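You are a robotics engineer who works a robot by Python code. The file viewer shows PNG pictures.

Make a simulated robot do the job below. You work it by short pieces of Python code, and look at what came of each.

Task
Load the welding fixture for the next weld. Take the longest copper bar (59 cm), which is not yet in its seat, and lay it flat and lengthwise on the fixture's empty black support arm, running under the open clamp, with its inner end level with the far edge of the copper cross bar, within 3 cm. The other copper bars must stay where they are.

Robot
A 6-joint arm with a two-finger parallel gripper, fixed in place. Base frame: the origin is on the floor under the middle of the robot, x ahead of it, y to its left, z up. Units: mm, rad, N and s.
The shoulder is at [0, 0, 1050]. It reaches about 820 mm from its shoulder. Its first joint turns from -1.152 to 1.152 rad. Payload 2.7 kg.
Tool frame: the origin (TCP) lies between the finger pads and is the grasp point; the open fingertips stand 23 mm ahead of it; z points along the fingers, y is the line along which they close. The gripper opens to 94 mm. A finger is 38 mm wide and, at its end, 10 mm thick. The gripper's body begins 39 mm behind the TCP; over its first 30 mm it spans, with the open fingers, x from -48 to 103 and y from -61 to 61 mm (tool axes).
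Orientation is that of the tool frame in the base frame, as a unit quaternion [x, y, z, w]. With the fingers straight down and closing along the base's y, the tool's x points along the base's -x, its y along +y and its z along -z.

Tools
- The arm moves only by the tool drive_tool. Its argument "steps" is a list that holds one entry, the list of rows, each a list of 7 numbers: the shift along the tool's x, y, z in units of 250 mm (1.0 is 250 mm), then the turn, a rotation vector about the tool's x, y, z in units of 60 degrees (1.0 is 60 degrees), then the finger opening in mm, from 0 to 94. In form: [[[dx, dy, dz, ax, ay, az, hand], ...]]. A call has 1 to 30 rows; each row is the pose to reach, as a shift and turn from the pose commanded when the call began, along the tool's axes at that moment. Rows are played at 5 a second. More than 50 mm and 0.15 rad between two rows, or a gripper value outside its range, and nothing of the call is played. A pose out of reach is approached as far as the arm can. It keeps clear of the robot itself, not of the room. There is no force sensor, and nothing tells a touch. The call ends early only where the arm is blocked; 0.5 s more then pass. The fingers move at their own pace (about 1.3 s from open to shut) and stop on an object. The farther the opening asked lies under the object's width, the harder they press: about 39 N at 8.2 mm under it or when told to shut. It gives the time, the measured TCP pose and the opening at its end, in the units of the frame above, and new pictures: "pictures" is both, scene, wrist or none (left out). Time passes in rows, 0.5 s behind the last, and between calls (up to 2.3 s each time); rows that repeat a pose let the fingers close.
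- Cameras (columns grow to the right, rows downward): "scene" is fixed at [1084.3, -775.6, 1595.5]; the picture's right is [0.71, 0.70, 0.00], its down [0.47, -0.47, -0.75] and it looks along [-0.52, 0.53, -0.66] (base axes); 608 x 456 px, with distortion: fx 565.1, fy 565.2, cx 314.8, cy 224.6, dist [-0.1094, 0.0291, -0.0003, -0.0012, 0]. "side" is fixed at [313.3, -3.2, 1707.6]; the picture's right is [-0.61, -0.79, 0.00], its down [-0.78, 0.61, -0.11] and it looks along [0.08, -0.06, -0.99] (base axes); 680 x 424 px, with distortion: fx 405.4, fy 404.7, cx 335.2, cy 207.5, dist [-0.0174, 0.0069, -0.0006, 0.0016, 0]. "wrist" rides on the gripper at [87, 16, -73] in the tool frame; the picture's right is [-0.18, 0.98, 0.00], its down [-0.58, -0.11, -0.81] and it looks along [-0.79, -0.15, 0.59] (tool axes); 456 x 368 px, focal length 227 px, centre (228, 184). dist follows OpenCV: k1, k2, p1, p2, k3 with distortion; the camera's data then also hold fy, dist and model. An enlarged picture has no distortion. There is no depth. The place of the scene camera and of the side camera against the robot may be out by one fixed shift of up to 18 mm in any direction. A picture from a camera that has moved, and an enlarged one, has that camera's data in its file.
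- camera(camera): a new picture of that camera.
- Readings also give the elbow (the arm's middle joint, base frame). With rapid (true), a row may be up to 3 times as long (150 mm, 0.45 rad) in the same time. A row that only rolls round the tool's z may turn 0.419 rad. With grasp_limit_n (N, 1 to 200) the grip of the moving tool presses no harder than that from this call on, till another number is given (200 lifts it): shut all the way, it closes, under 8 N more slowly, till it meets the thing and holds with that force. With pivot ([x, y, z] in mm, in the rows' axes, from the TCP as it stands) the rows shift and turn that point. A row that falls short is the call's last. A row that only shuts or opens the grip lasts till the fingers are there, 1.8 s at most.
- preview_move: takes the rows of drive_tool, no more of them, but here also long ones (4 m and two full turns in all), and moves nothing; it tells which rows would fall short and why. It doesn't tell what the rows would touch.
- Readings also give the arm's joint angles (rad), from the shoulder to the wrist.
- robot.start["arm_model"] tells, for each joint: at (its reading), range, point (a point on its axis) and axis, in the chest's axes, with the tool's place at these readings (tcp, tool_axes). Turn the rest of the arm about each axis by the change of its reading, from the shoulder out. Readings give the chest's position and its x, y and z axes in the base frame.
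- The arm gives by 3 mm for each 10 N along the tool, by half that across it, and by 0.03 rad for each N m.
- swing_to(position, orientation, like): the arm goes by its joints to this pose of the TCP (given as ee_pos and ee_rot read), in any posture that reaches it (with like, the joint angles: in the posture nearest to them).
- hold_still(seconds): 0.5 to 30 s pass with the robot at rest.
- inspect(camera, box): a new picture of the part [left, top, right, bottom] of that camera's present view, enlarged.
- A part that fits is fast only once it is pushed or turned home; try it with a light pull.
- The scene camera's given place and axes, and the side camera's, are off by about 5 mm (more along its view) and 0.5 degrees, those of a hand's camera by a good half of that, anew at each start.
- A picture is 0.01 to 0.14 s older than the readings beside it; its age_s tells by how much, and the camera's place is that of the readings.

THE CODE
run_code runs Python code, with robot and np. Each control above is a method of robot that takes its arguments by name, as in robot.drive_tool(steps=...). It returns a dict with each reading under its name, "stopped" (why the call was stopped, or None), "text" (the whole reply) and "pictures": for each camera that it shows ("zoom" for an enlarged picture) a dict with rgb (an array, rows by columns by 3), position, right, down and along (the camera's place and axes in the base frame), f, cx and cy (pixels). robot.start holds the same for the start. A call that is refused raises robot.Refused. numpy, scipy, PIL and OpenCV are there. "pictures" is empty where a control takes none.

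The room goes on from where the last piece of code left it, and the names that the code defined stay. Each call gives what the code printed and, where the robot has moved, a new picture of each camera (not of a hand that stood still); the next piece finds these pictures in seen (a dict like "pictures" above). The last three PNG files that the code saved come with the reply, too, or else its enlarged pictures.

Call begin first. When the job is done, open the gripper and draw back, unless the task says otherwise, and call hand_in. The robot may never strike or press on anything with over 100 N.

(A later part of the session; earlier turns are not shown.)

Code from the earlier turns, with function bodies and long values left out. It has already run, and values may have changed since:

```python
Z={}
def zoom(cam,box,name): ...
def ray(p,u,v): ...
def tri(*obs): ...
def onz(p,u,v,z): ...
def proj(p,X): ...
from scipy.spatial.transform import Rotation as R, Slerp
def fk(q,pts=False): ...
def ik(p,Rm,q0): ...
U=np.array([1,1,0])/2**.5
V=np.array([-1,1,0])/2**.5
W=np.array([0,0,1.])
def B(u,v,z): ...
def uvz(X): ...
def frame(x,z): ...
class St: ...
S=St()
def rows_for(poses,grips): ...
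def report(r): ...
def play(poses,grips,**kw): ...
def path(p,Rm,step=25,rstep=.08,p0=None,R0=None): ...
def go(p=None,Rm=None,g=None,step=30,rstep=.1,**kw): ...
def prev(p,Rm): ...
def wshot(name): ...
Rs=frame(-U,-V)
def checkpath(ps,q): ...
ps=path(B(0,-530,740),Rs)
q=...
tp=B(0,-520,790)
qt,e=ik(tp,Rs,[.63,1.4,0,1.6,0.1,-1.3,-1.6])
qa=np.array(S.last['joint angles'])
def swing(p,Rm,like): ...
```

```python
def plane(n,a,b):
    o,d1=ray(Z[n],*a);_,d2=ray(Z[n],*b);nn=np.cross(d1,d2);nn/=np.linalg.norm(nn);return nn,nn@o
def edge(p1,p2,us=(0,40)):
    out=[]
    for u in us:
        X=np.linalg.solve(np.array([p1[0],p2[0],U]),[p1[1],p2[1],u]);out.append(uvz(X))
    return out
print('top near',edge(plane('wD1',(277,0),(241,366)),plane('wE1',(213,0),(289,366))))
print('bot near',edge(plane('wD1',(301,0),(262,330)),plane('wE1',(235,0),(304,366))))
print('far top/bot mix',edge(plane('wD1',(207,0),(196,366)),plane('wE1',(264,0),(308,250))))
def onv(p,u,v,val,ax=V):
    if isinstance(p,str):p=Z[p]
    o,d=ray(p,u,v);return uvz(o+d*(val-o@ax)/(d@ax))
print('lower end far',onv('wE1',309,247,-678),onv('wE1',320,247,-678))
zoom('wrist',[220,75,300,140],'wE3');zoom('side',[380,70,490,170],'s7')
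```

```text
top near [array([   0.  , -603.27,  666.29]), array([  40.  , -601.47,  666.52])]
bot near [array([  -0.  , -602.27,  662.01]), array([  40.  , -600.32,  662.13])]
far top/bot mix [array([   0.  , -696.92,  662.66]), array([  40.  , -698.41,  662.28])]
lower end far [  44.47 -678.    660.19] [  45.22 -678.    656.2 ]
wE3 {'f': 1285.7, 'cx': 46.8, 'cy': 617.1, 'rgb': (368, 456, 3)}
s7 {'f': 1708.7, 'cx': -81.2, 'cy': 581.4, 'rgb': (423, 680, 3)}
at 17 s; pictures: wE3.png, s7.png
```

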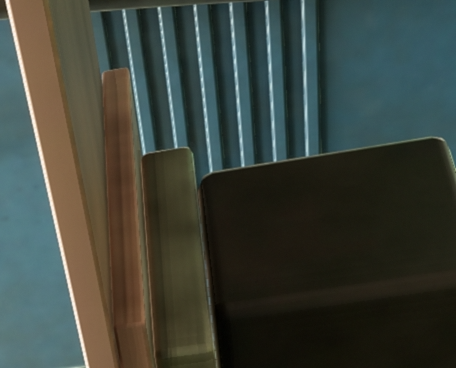

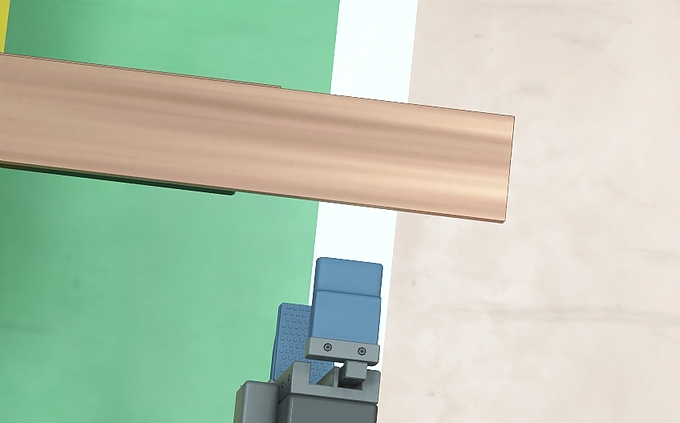

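```python
print(uvz(onz('s7',317,258,720.5)),uvz(onz('s7',383,265,720.5)))
print([uvz(onz('s7',*a,666.3)) for a in [(504,220),(514,116),(0,161),(0,55)]],uvz(onz('s7',282,87,662)))
go(B(12,-590,664),Rs,g=60,step=20)
go(B(12,-630,664),Rs,g=60,step=12)
zoom('side',[380,70,490,170],'s8');zoom('scene',[150,290,280,390],'c8')
```

```text
[  21.54 -547.98  720.5 ] [ -17.69 -548.55  720.5 ]
[array([-103.25, -604.53,  666.3 ]), array([-103.63, -672.61,  666.3 ]), array([ 214.82, -603.6 ,  666.3 ]), array([ 223.  , -672.46,  666.3 ])] [  42.86 -675.35  662.  ]
t 17.8 meas uvz [  11.74 -590.43  662.2 ] cmd [  12. -590.  664.] roterr(uvz,deg) [-0.15  0.06  0.08] gap 60.0 q [0.642, 1.747, 0.0, 1.126, 0.145, -1.306, -1.607] stopped None
t 19.4 meas uvz [  12.23 -628.83  664.1 ] cmd [  12. -630.  664.] roterr(uvz,deg) [-0.03 -0.07  0.15] gap 60.0 q [0.656, 1.81, 0.0, 0.908, 0.138, -1.152, -1.627] stopped None
s8 {'f': 1708.7, 'cx': -81.2, 'cy': 581.4, 'rgb': (423, 680, 3)}
c8 {'f': 2495.9, 'cx': 751.3, 'cy': -289.6, 'rgb': (454, 608, 3)}
at 19 s; pictures: scene, wrist, side, s8.png, c8.png
```

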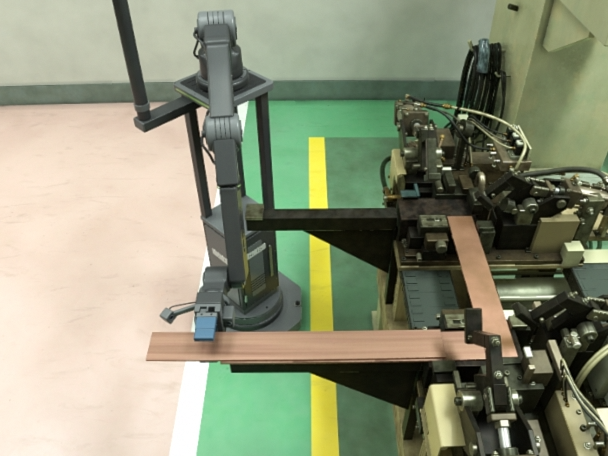

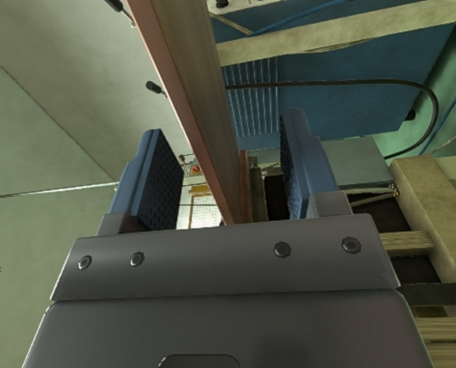

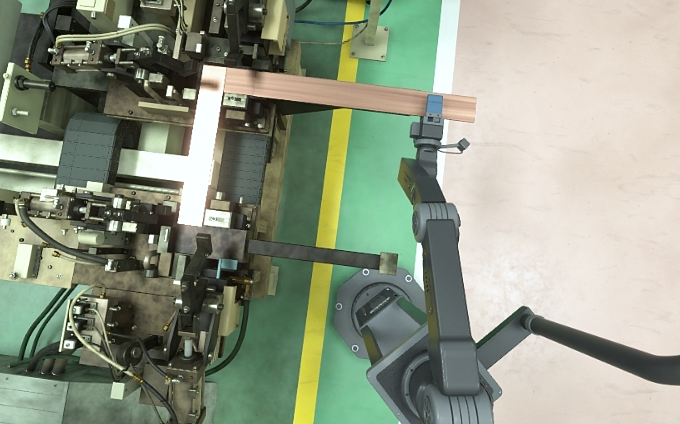

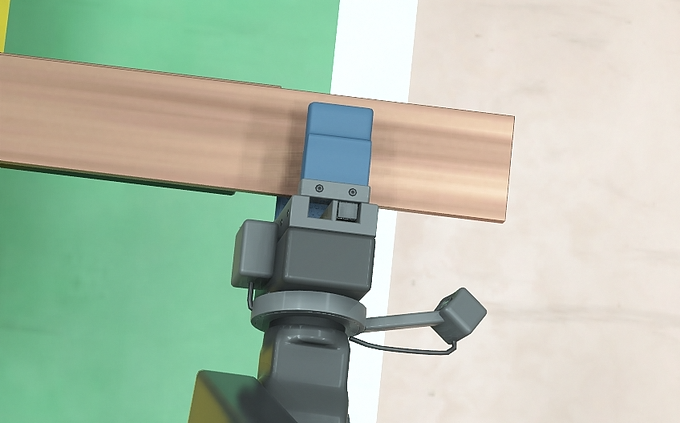

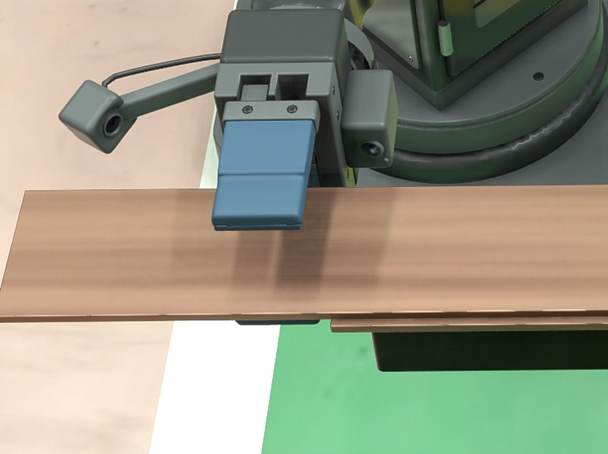

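```python
def grip(gs,**kw):
    return play([(S.p.copy(),S.R.copy())]*len(gs),list(gs),**kw)
go(B(12,-631,664.5),Rs,g=60)
grip([40,24,16,12,8,4,0,0,0,0])
zoom('wrist',[170,90,300,230],'wF');zoom('scene',[150,290,280,390],'c9');zoom('scene',[425,305,535,375],'c10')
```

```text
t 20.1 meas uvz [  11.74 -630.17  665.7 ] cmd [  12.  -631.   664.5] roterr(uvz,deg) [-0.03 -0.07  0.15] gap 60.0 q [0.656, 1.808, 0.0, 0.908, 0.138, -1.15, -1.627] stopped None
t 23.9 meas uvz [  11.17 -629.33  662.7 ] cmd [  12.  -631.   664.5] roterr(uvz,deg) [0.03 0.07 0.15] gap 5.0 q [0.656, 1.817, 0.0, 0.899, 0.138, -1.148, -1.628] stopped None
wF {'f': 596.9, 'cx': 209.6, 'cy': 247.1, 'rgb': (368, 456, 3)}
c9 {'f': 2495.9, 'cx': 751.3, 'cy': -289.6, 'rgb': (454, 608, 3)}
c10 {'f': 2986.1, 'cx': -586.8, 'cy': -394.6, 'rgb': (454, 608, 3)}
at 24 s; pictures: scene, wrist, side, wF.png, c9.png, c10.png
```

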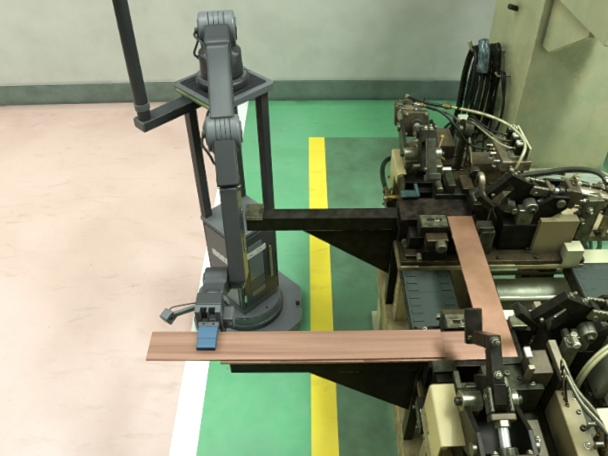

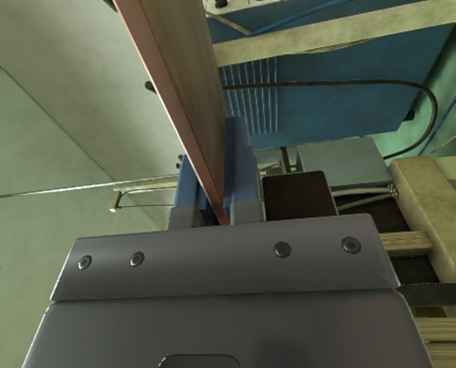

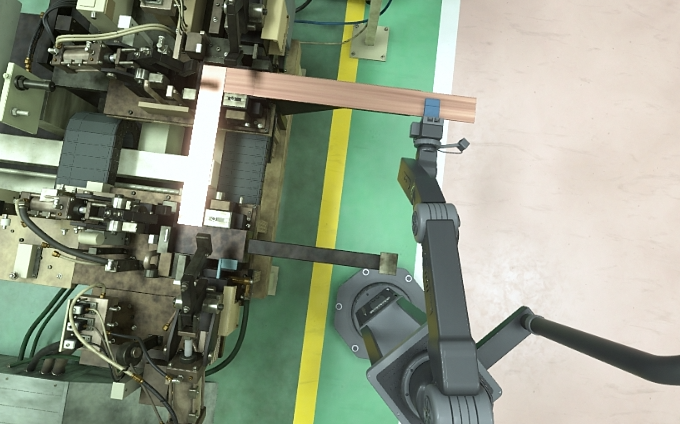

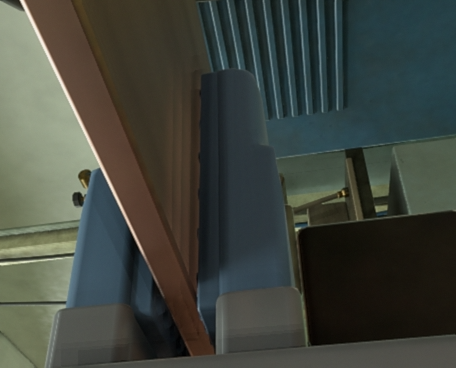

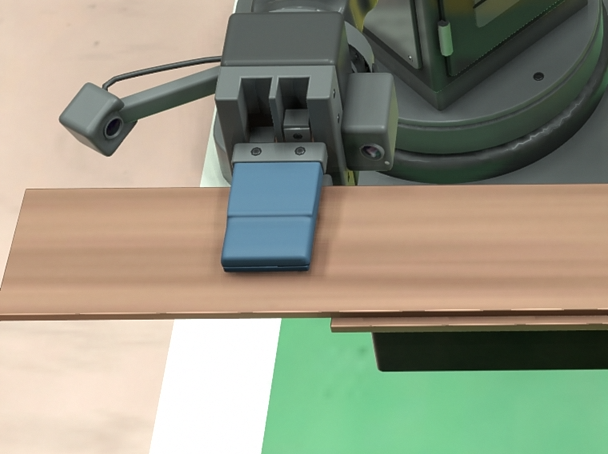

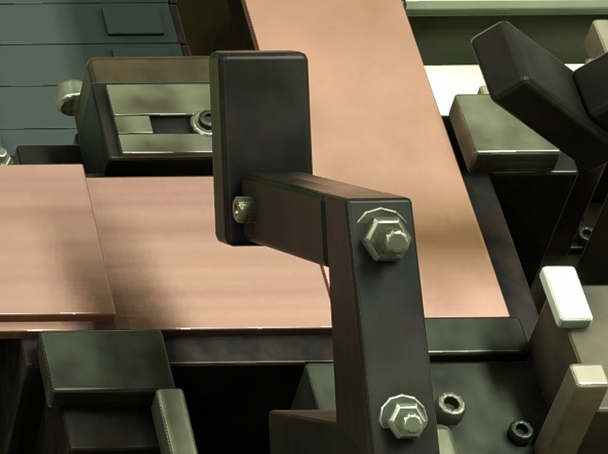

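```python
go(B(12,-631,666.5),Rs,g=0)
go(B(-50,-631,666.5),Rs,g=0,step=8)
zoom('scene',[400,305,510,375],'c11')
go(B(-110,-631,666.5),Rs,g=0,step=8)
zoom('scene',[60,280,260,400],'c12');zoom('side',[200,40,560,170],'s9')
```

```text
t 24.7 meas uvz [  10.32 -631.02  665.1 ] cmd [  12.  -631.   666.5] roterr(uvz,deg) [0.05 0.33 0.41] gap 5.0 q [0.656, 1.808, 0.0, 0.908, 0.136, -1.148, -1.632] stopped None
t 27.6 meas uvz [ -50.49 -630.46  663.3 ] cmd [ -50.  -631.   666.5] roterr(uvz,deg) [0.06 0.15 0.08] gap 5.0 q [0.789, 1.815, 0.0, 0.913, -0.005, -1.157, -1.571] stopped None
c11 {'f': 3016.0, 'cx': -457.5, 'cy': -398.7, 'rgb': (454, 608, 3)}
t 30.3 meas uvz [-109.53 -629.82  664.8 ] cmd [-110.  -631.   666.5] roterr(uvz,deg) [-0.03  0.36  0.23] gap 5.0 q [0.918, 1.827, 0.0, 0.881, -0.15, -1.143, -1.515] stopped None
c12 {'f': 1653.0, 'cx': 768.4, 'cy': -118.8, 'rgb': (454, 608, 3)}
s9 {'f': 762.5, 'cx': 255.8, 'cy': 405.4, 'rgb': (423, 680, 3)}
at 30 s; pictures: scene, wrist, side, c11.png, c12.png, s9.png
```

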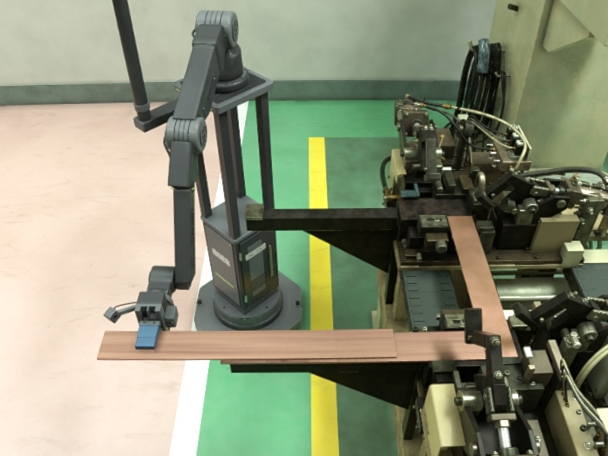

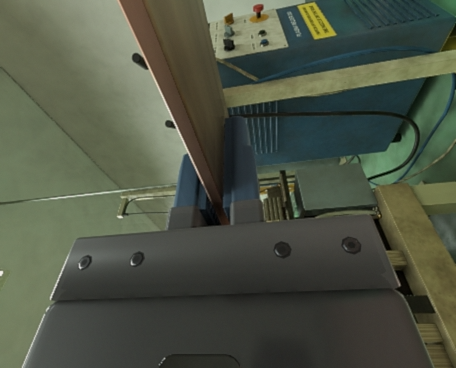

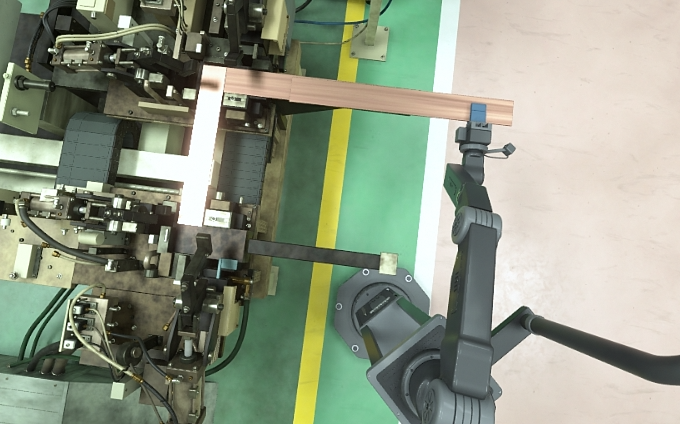

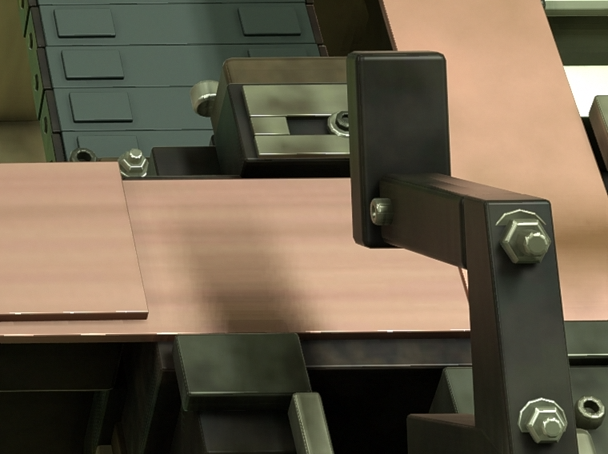

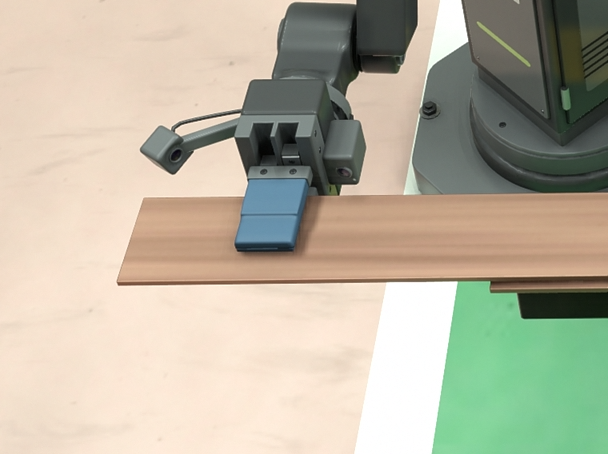

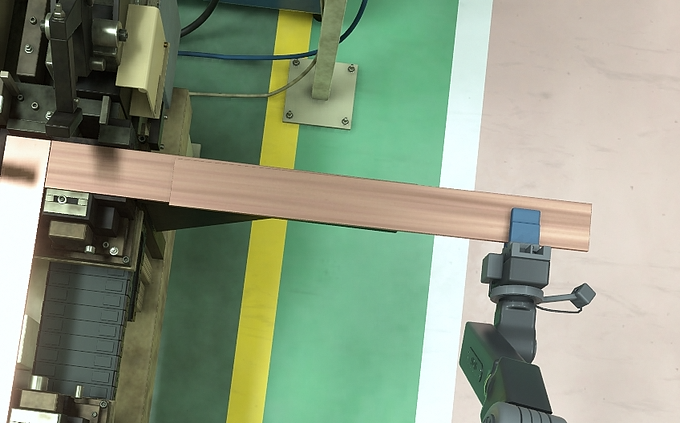

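```python
zoom('scene',[345,305,455,375],'c13');zoom('side',[230,55,340,125],'s10');zoom('side',[430,75,540,145],'s11')
print(uvz(onz('c12',118,282,672)),uvz(onz('c12',143,198,672)),uvz(onz('c12',491,285,666.6)))
```

```text
c13 {'f': 3063.1, 'cx': -164.4, 'cy': -405.4, 'rgb': (454, 608, 3)}
s10 {'f': 2430.6, 'cx': 642.5, 'cy': 918.9, 'rgb': (423, 680, 3)}
s11 {'f': 2433.4, 'cx': -560.5, 'cy': 799.1, 'rgb': (423, 680, 3)}
[-206.55 -671.8   672.  ] [-208.93 -603.08  672.  ] [  39.09 -672.29  666.6 ]
at 30 s; pictures: c13.png, s10.png, s11.png
```

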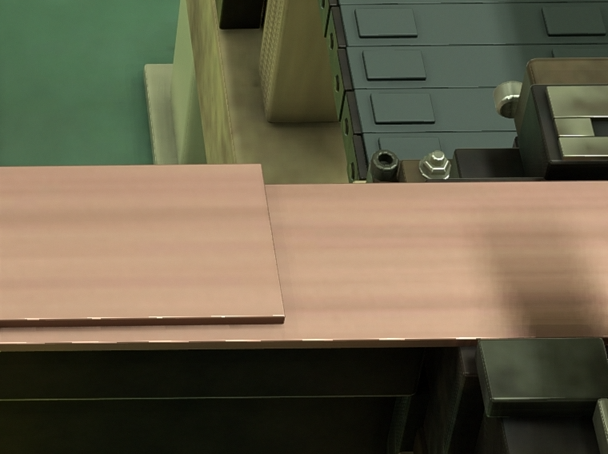

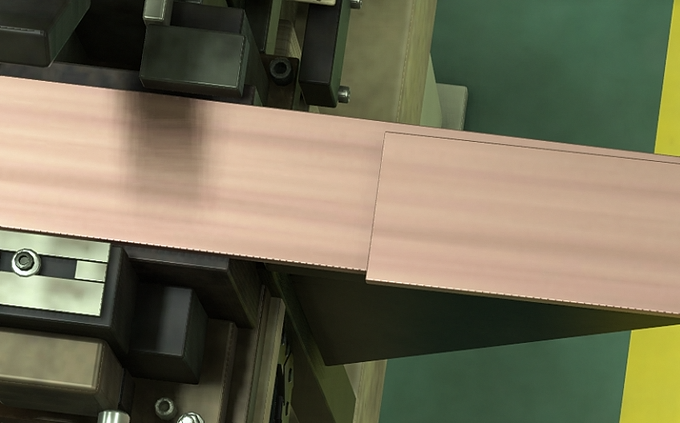

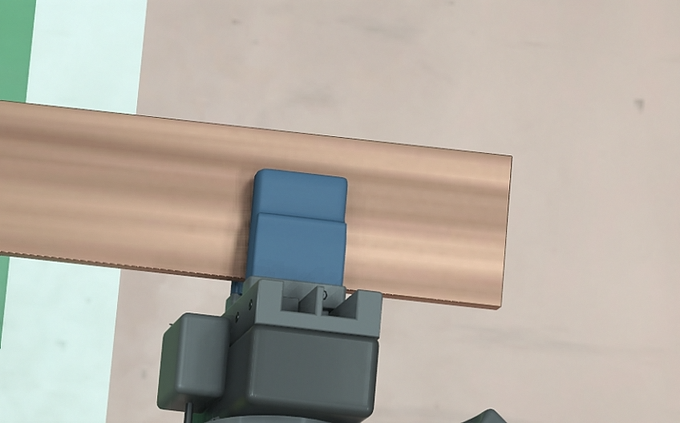

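```python
for n,o in dict(in_far=[('c13',261,165),('s10',366,280)],in_near=[('c13',284,317),('s10',385,132)],
   out_far=[('c12',143,198),('s11',501,306)],out_near=[('c12',118,282),('s11',512,156)]).items():
    X,e=tri(*o);print(n,uvz(X),e)
print('half way',uvz(onz('c11',119,163,672)),uvz(onz('c11',148,313,672)))
print('start',uvz(onz('c2',83,165,672)),uvz(onz('c2',114,314,672)))
print('now',uvz(onz('c13',261,165,672)),uvz(onz('c13',284,317,672)))
print('low end',uvz(onz('c1',473,290,666.6)),uvz(onz('c9',331,320,666.6)),uvz(onz('c12',491,285,666.6)))
```

```text
in_far [ 386.05 -598.89  671.12] [2.6, 2.6]
in_near [ 386.72 -667.09  671.52] [2.6, 2.6]
out_far [-204.44 -605.13  673.52] [3.4, 3.4]
out_near [-203.11 -673.33  673.36] [2.6, 2.6]
half way [ 443.34 -600.36  672.  ] [ 443.67 -668.33  672.  ]
start [ 481.15 -602.31  672.  ] [ 480.62 -670.34  672.  ]
now [ 383.28 -599.87  672.  ] [ 383.97 -667.7   672.  ]
low end [  38.65 -674.12  666.6 ] [  38.45 -672.23  666.6 ] [  39.09 -672.29  666.6 ]
at 30 s; pictures: none, as the robot has not moved
```

```python
go(B(-135,-631,666.5),Rs,g=0,step=5)
zoom('scene',[345,305,455,375],'c14');zoom('side',[430,75,540,145],'s12');zoom('wrist',[170,90,300,230],'wG')
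```

```text
t 32.1 meas uvz [-134.85 -630.24  666.9 ] cmd [-135.  -631.   666.5] roterr(uvz,deg) [-0.03  0.36  0.08] gap 5.0 q [0.972, 1.843, 0.0, 0.843, -0.209, -1.126, -1.485] stopped None
c14 {'f': 3063.1, 'cx': -164.4, 'cy': -405.4, 'rgb': (454, 608, 3)}
s12 {'f': 2433.4, 'cx': -560.5, 'cy': 799.1, 'rgb': (423, 680, 3)}
wG {'f': 596.9, 'cx': 209.6, 'cy': 247.1, 'rgb': (368, 456, 3)}
at 32 s; pictures: scene, wrist, side, c14.png, s12.png, wG.png
```

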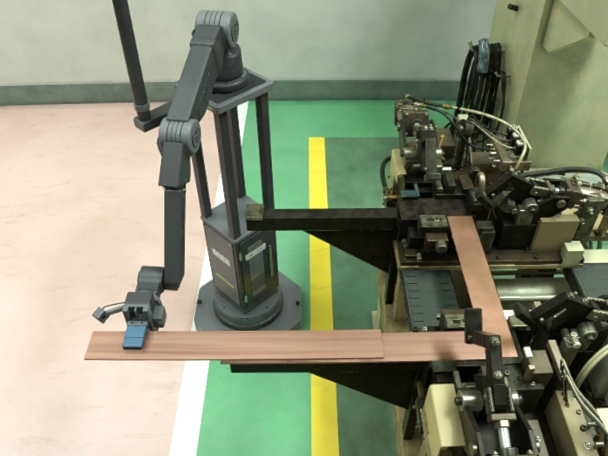

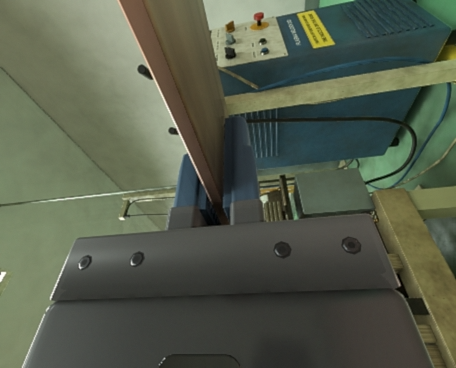

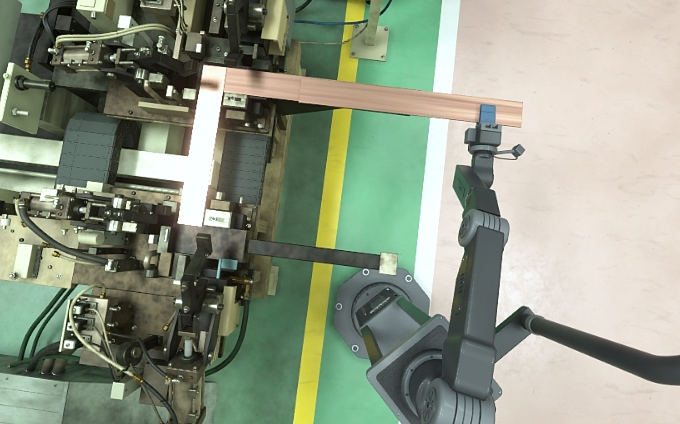

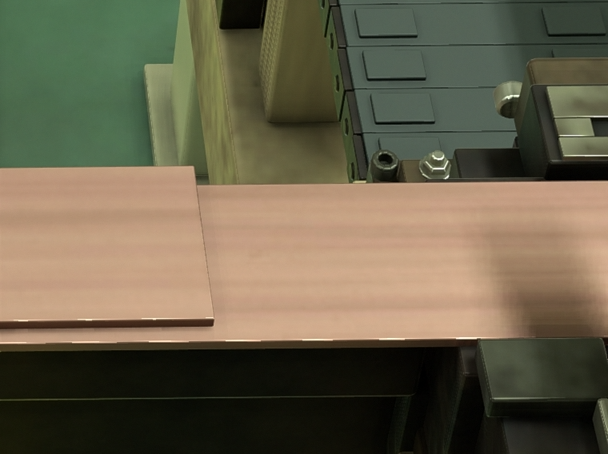

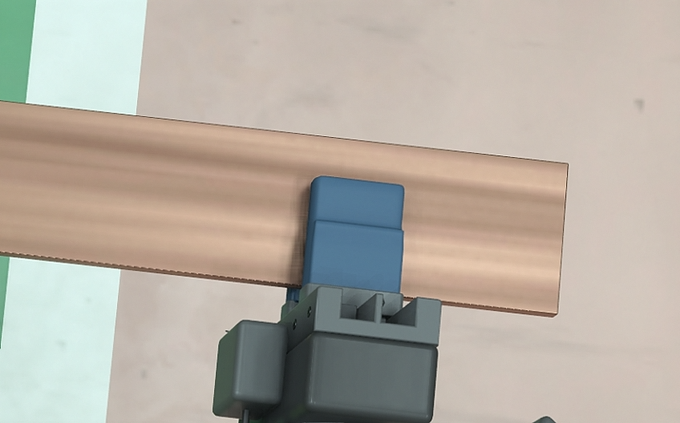

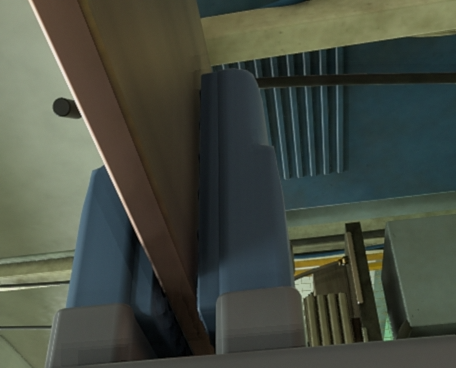

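```python
print('now',uvz(onz('c14',193,167,672)),uvz(onz('c14',213,320,672)))
go(B(-135,-631,663.5),Rs,g=0,step=5)
grip([4,7,10,13,16,20,24,24,24])
zoom('scene',[345,305,455,375],'c15');zoom('scene',[60,280,260,400],'c16');zoom('wrist',[170,90,300,230],'wH')
```

```text
now [ 357.68 -600.6   672.  ] [ 358.39 -668.78  672.  ]
t 32.7 meas uvz [-134.42 -629.11  661.9 ] cmd [-135.  -631.   663.5] roterr(uvz,deg) [0.03 0.07 0.15] gap 5.0 q [0.972, 1.857, 0.0, 0.827, -0.209, -1.121, -1.48] stopped None
t 35.1 meas uvz [-134.99 -629.11  663.1 ] cmd [-135.  -631.   663.5] roterr(uvz,deg) [-0.04  0.11 -0.03] gap 24.2 q [0.972, 1.857, 0.0, 0.826, -0.209, -1.122, -1.48] stopped None
c15 {'f': 3063.1, 'cx': -164.4, 'cy': -405.4, 'rgb': (454, 608, 3)}
c16 {'f': 1653.0, 'cx': 768.4, 'cy': -118.8, 'rgb': (454, 608, 3)}
wH {'f': 596.9, 'cx': 209.6, 'cy': 247.1, 'rgb': (368, 456, 3)}
at 35 s; pictures: scene, wrist, side, c15.png, c16.png, wH.png
```

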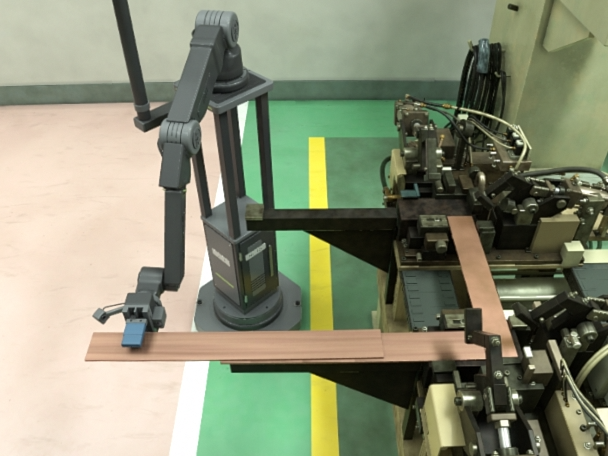

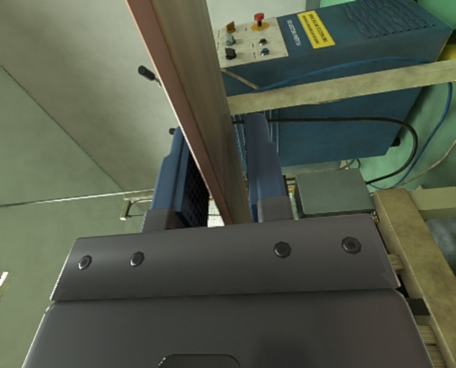

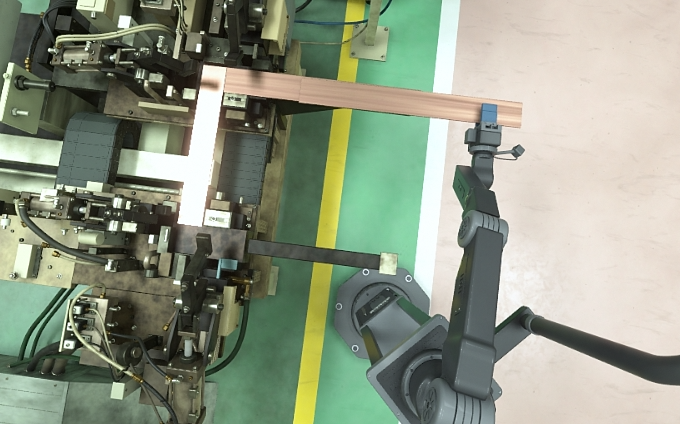

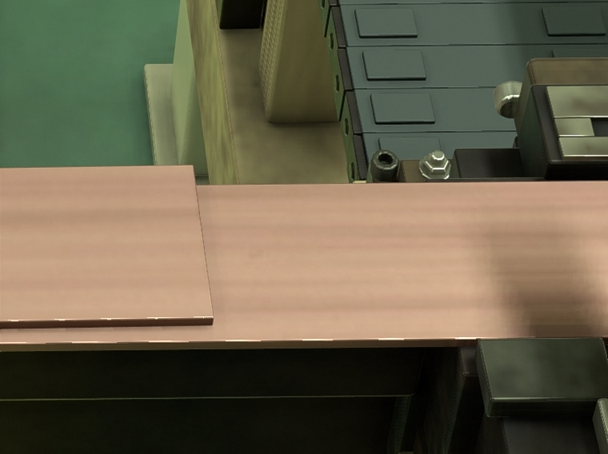

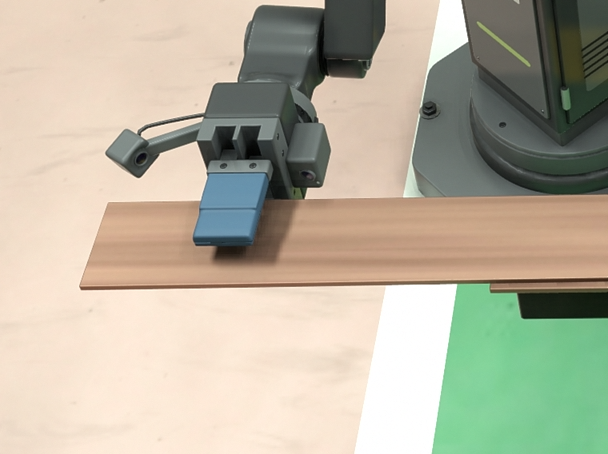

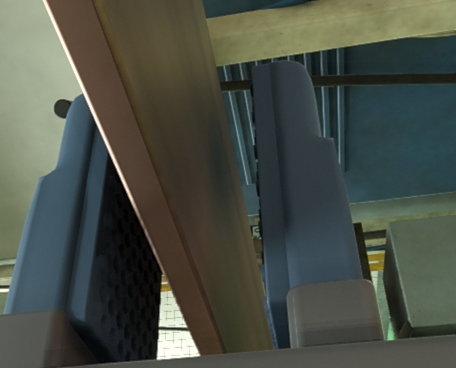

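```python
grip([40,44,44])
go(B(-20,-630,663.5),Rs,g=44,step=20)
go(B(17,-631,663.5),Rs,g=44,step=8)
grip([34,26,26,26])
zoom('scene',[170,310,260,378],'c17');zoom('wrist',[170,90,300,230],'wI');zoom('side',[380,70,490,170],'s13')
```

```text
t 36.3 meas uvz [-134.99 -629.11  663.1 ] cmd [-135.  -631.   663.5] roterr(uvz,deg) [-0.09  0.21  0.08] gap 44.1 q [0.972, 1.857, 0.0, 0.826, -0.209, -1.122, -1.48] stopped None
t 38.6 meas uvz [ -19.3  -629.82  664.  ] cmd [ -20.  -630.   663.5] roterr(uvz,deg) [-0.15  0.06  0.08] gap 44.1 q [0.723, 1.81, 0.0, 0.92, 0.068, -1.162, -1.599] stopped None
t 40.6 meas uvz [  17.32 -630.95  664.4 ] cmd [  17.  -631.   663.5] roterr(uvz,deg) [-0.04  0.11  0.18] gap 44.1 q [0.646, 1.815, 0.0, 0.892, 0.154, -1.143, -1.637] stopped None
t 42.2 meas uvz [  17.47 -630.95  664.4 ] cmd [  17.  -631.   663.5] roterr(uvz,deg) [-0.04  0.11  0.18] gap 26.2 q [0.644, 1.815, 0.0, 0.892, 0.154, -1.143, -1.637] stopped None
c17 {'f': 3667.4, 'cx': 958.8, 'cy': -556.3, 'rgb': (454, 608, 3)}
wI {'f': 596.9, 'cx': 209.6, 'cy': 247.1, 'rgb': (368, 456, 3)}
s13 {'f': 1708.7, 'cx': -81.2, 'cy': 581.4, 'rgb': (423, 680, 3)}
at 42 s; pictures: scene, wrist, side, c17.png, wI.png, s13.png
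```

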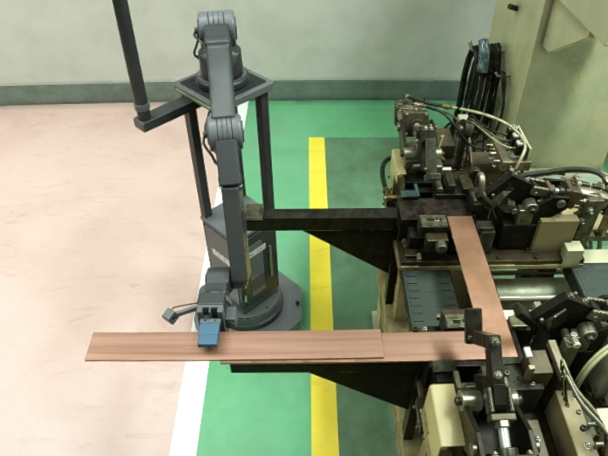

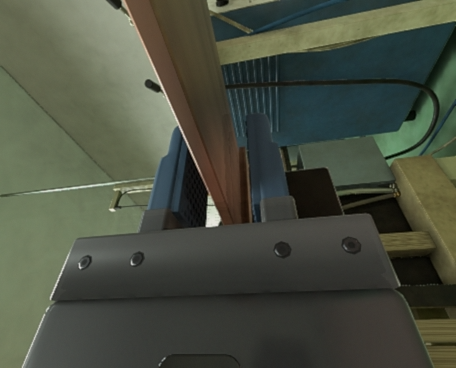

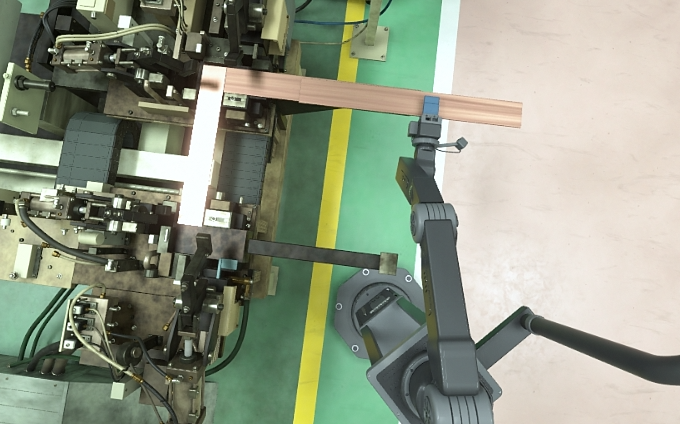

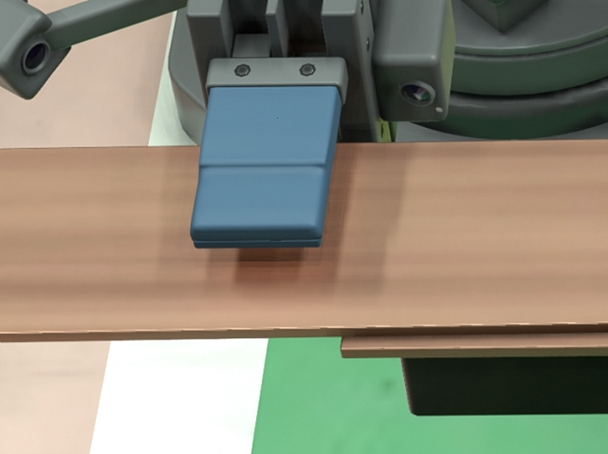

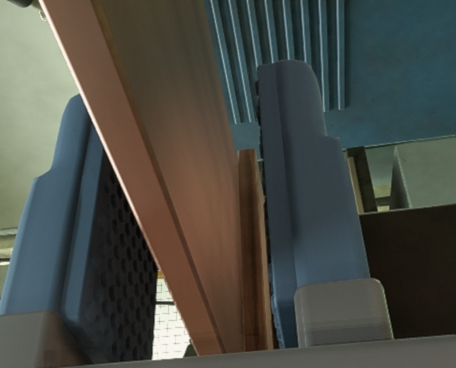

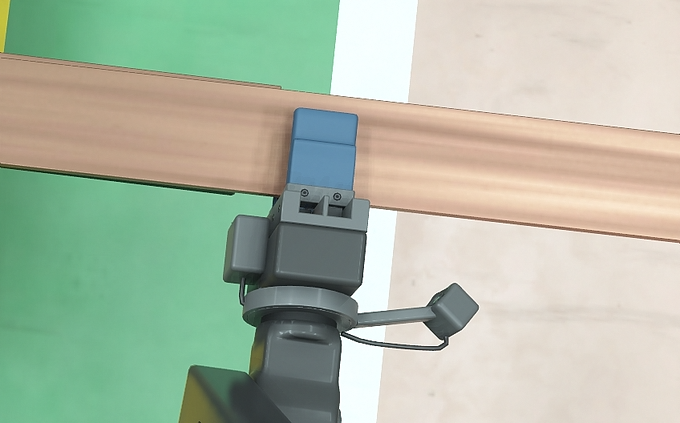

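```python
a=uvz(onz('c17',321,246,664.4+13+6));b=uvz(onz('c17',342,338,666.6));print(a,b)
a2=uvz(onz('s13',293,108,687.5));b2=uvz(onz('s13',280,87,661));print(a2,b2)
if b[0]-a[0]>3:
    grip([16,12,8,4,0,0,0,0])
    print(S.last['finger_gap'])
    if S.last['finger_gap']<7:
        go(B(17,-631,680),Rs,g=0,step=4)
        r=robot.hold_still(seconds=1);report(r)
zoom('scene',[345,295,455,365],'c18');zoom('scene',[60,280,260,400],'c19');zoom('wrist',[170,90,300,230],'wJ')
```

```text
[  31.71 -650.64  683.4 ] [  38.62 -671.72  666.6 ]
[  39.05 -651.77  687.5 ] [  43.95 -675.63  661.  ]
t 50.4 meas uvz [  16.55 -630.74  662.  ] cmd [  17.  -631.   663.5] roterr(uvz,deg) [0.03 0.07 0.15] gap 4.6 q [0.644, 1.819, 0.0, 0.888, 0.154, -1.141, -1.635] stopped None
4.6
t 52.5 meas uvz [  17.04 -629.82  678.1 ] cmd [  17. -631.  680.] roterr(uvz,deg) [ 0.41  0.36 -0.1 ] gap 4.5 q [0.644, 1.747, 0.0, 0.988, 0.154, -1.161, -1.637] stopped None
t 53.5 meas uvz [  17.39 -629.89  678.4 ] cmd [  17. -631.  680.] roterr(uvz,deg) [0.21 0.09 0.08] gap 4.5 q [0.644, 1.747, 0.0, 0.986, 0.155, -1.162, -1.634] stopped None
c18 {'f': 3067.9, 'cx': -164.7, 'cy': -350.9, 'rgb': (454, 608, 3)}
c19 {'f': 1653.0, 'cx': 768.4, 'cy': -118.8, 'rgb': (454, 608, 3)}
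wJ {'f': 596.9, 'cx': 209.6, 'cy': 247.1, 'rgb': (368, 456, 3)}
at 54 s; pictures: scene, wrist, side, c18.png, c19.png, wJ.png
```

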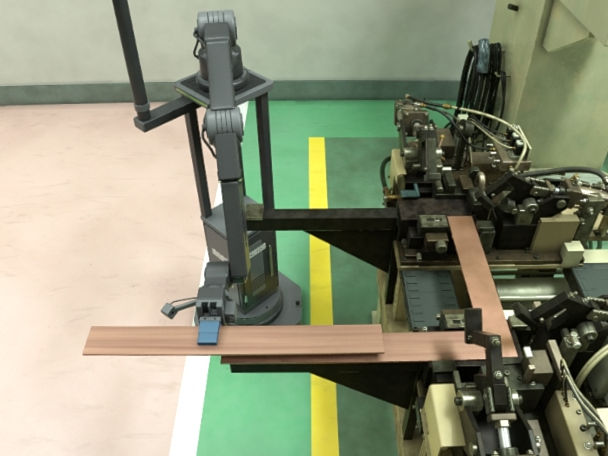

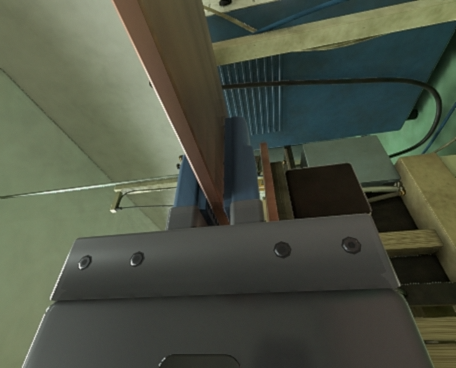

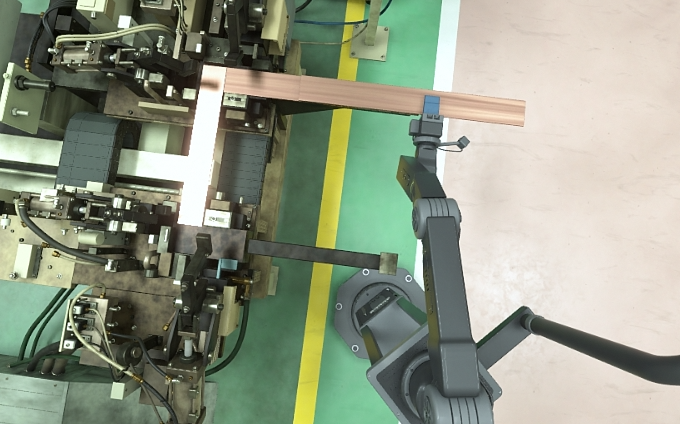

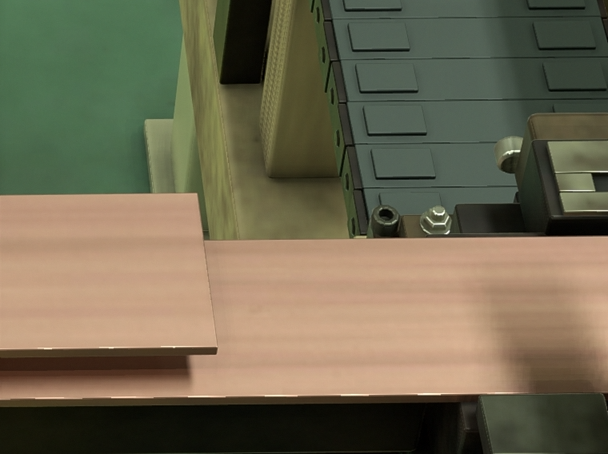

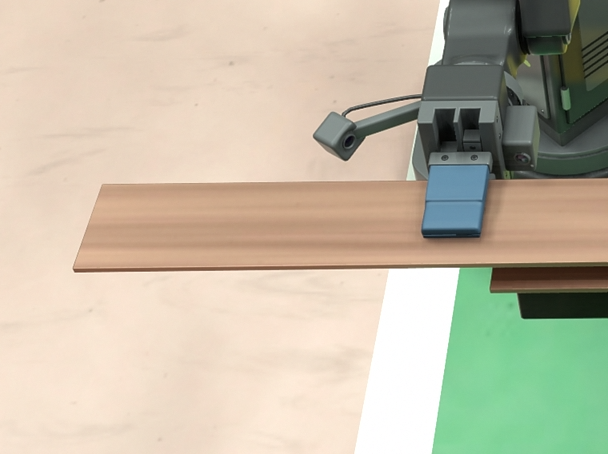

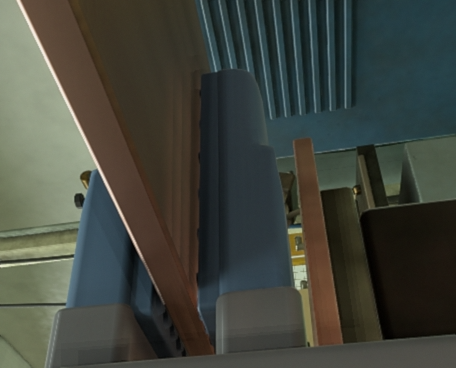

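```python
go(B(17,-620,725),Rs,g=0,step=10)
Rb=frame(-V,U)
ps=path(B(235,-457,725),Rb,step=12,rstep=.05)
q=np.array(S.last['joint angles'])
for i,(p,Rm) in enumerate(ps):
    q,e=ik(p,Rm,q)
    if i%5==0 or i==len(ps)-1: print(uvz(p),q,round(e,2),'ends',uvz(p-346*Rm[:,0]+10*Rm[:,2])[:2],uvz(p+244*Rm[:,0]+10*Rm[:,2])[:2])
print(ik(B(235,-457,655),Rb,q))
print(robot.preview_move(steps=[rows_for(ps[::2]+[(B(235,-457,655),Rb)],[0]*30)])['text'])
```

```text
t 55.9 meas uvz [  16.9  -620.77  724.4 ] cmd [  17. -620.  725.] roterr(uvz,deg) [0.21 0.09 0.08] gap 4.5 q [0.641, 1.574, 0.0, 1.23, 0.154, -1.232, -1.623] stopped None
[  17.22 -619.84  725.  ] [ 0.64  1.58  0.    1.23  0.15 -1.24 -1.62] 0.0 ends [ 363.23 -629.3 ] [-226.77 -630.22]
[  24.65 -614.28  725.  ] [ 0.64  1.57  0.    1.26  0.09 -1.26 -1.6 ] 0.0 ends [ 370.68 -605.19] [-218.42 -637.71]
[  42.01 -601.3   725.  ] [ 0.65  1.56  0.    1.34 -0.04 -1.32 -1.56] 0.0 ends [ 384.2  -549.11] [-196.24 -654.88]
[  67.59 -582.17  725.  ] [ 0.66  1.54  0.    1.42 -0.24 -1.39 -1.53] 0.0 ends [ 394.42 -468.15] [-156.8  -678.51]
[  98.89 -558.77  725.  ] [ 0.67  1.53  0.    1.48 -0.48 -1.45 -1.51] 0.0 ends [ 391.95 -374.55] [ -98.28 -702.85]
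[ 132.84 -533.38  725.  ] [ 0.69  1.53  0.    1.51 -0.74 -1.49 -1.5 ] 0.0 ends [ 372.56 -283.67] [ -23.56 -720.93]
[ 166.13 -508.5   725.  ] [ 0.69  1.53  0.    1.5  -0.98 -1.51 -1.48] 0.0 ends [ 339.67 -209.  ] [  58.74 -727.82]
[ 195.48 -486.55  725.  ] [ 0.67  1.54  0.    1.46 -1.18 -1.52 -1.44] 0.0 ends [ 302.28 -157.29] [ 136.53 -723.53]
[ 218.03 -469.69  725.  ] [ 0.65  1.56  0.    1.41 -1.32 -1.53 -1.4 ] 0.0 ends [ 270.16 -127.49] [ 198.2  -713.09]
[ 231.58 -459.56  725.  ] [ 0.64  1.57  0.    1.37 -1.4  -1.54 -1.37] 0.0 ends [ 250.11 -113.91] [ 235.55 -703.73]
[ 235. -457.  725.] [ 0.63  1.57  0.    1.36 -1.42 -1.54 -1.37] 0.0 ends [ 245. -111.] [ 245. -701.]
(array([ 0.63,  1.82,  0.  ,  1.05, -1.42, -1.53, -1.31]), np.float64(7.648174197793142e-12))
every row is in reach
at 56 s; pictures: scene, wrist, side
```

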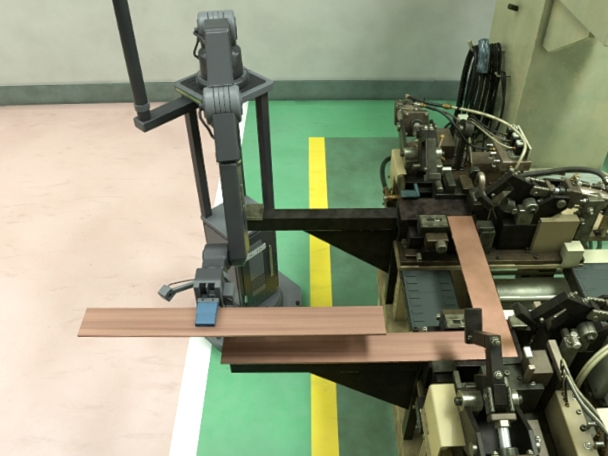

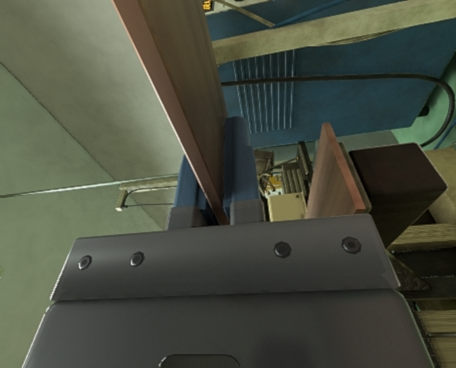

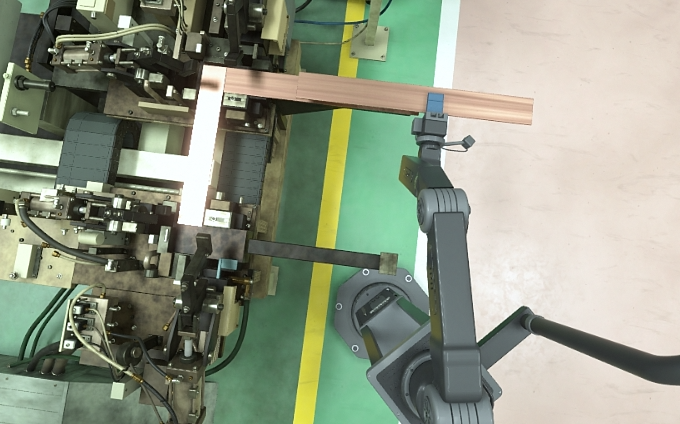

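```python
Rh=R.from_rotvec([0,0,np.pi/4]).as_matrix()@Rs
go(B(126,-538,730),Rh,g=0,step=12,rstep=.045)
```

```text
t 61.9 meas uvz [ 125.94 -537.75  731.2 ] cmd [ 126. -538.  730.] roterr(uvz,deg) [ 0.16  0.16 -0.23] gap 4.5 q [0.686, 1.503, 0.0, 1.532, -0.686, -1.484, -1.504] stopped None
at 62 s; pictures: scene, wrist, side
```

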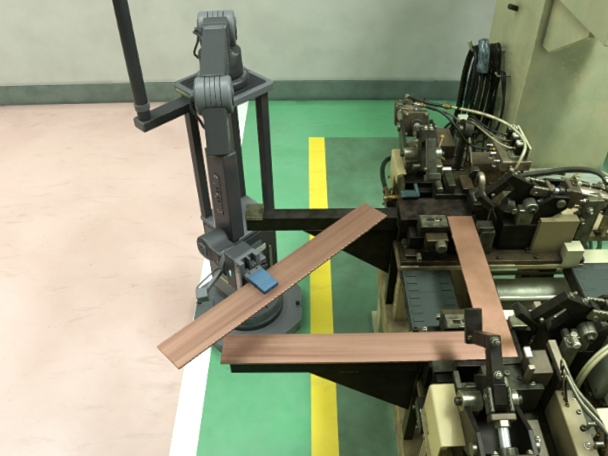

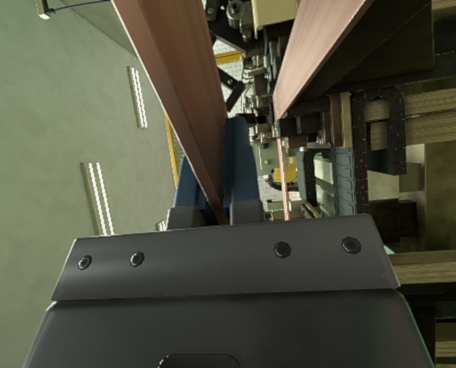

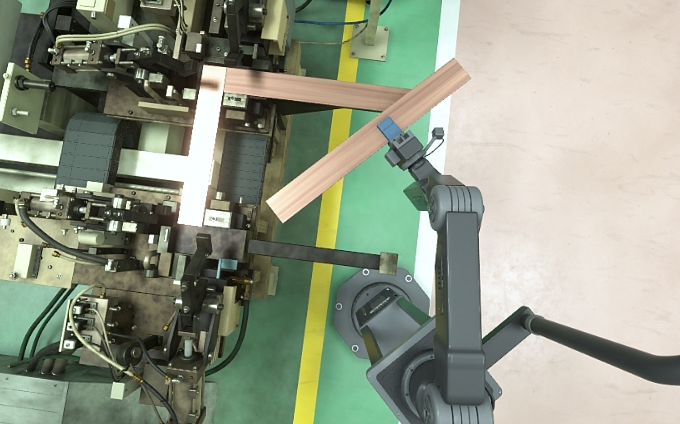

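```python
go(B(235,-457,725),Rb,g=0,step=12,rstep=.045)
zoom('side',[270,20,440,170],'s14');zoom('side',[260,190,400,320],'s15');zoom('scene',[260,140,380,380],'c20')
```

```text
t 67.9 meas uvz [ 235.68 -457.85  725.8 ] cmd [ 235. -457.  725.] roterr(uvz,deg) [ 0.16  0.24 -0.15] gap 4.5 q [0.634, 1.567, 0.0, 1.363, -1.421, -1.536, -1.36] stopped None
s14 {'f': 1137.2, 'cx': 284.7, 'cy': 528.6, 'rgb': (423, 680, 3)}
s15 {'f': 1314.1, 'cx': 357.1, 'cy': 56.8, 'rgb': (423, 680, 3)}
c20 {'f': 1061.7, 'cx': 293.9, 'cy': 159.4, 'rgb': (454, 608, 3)}
at 68 s; pictures: scene, wrist, side, s14.png, s15.png, c20.png
```

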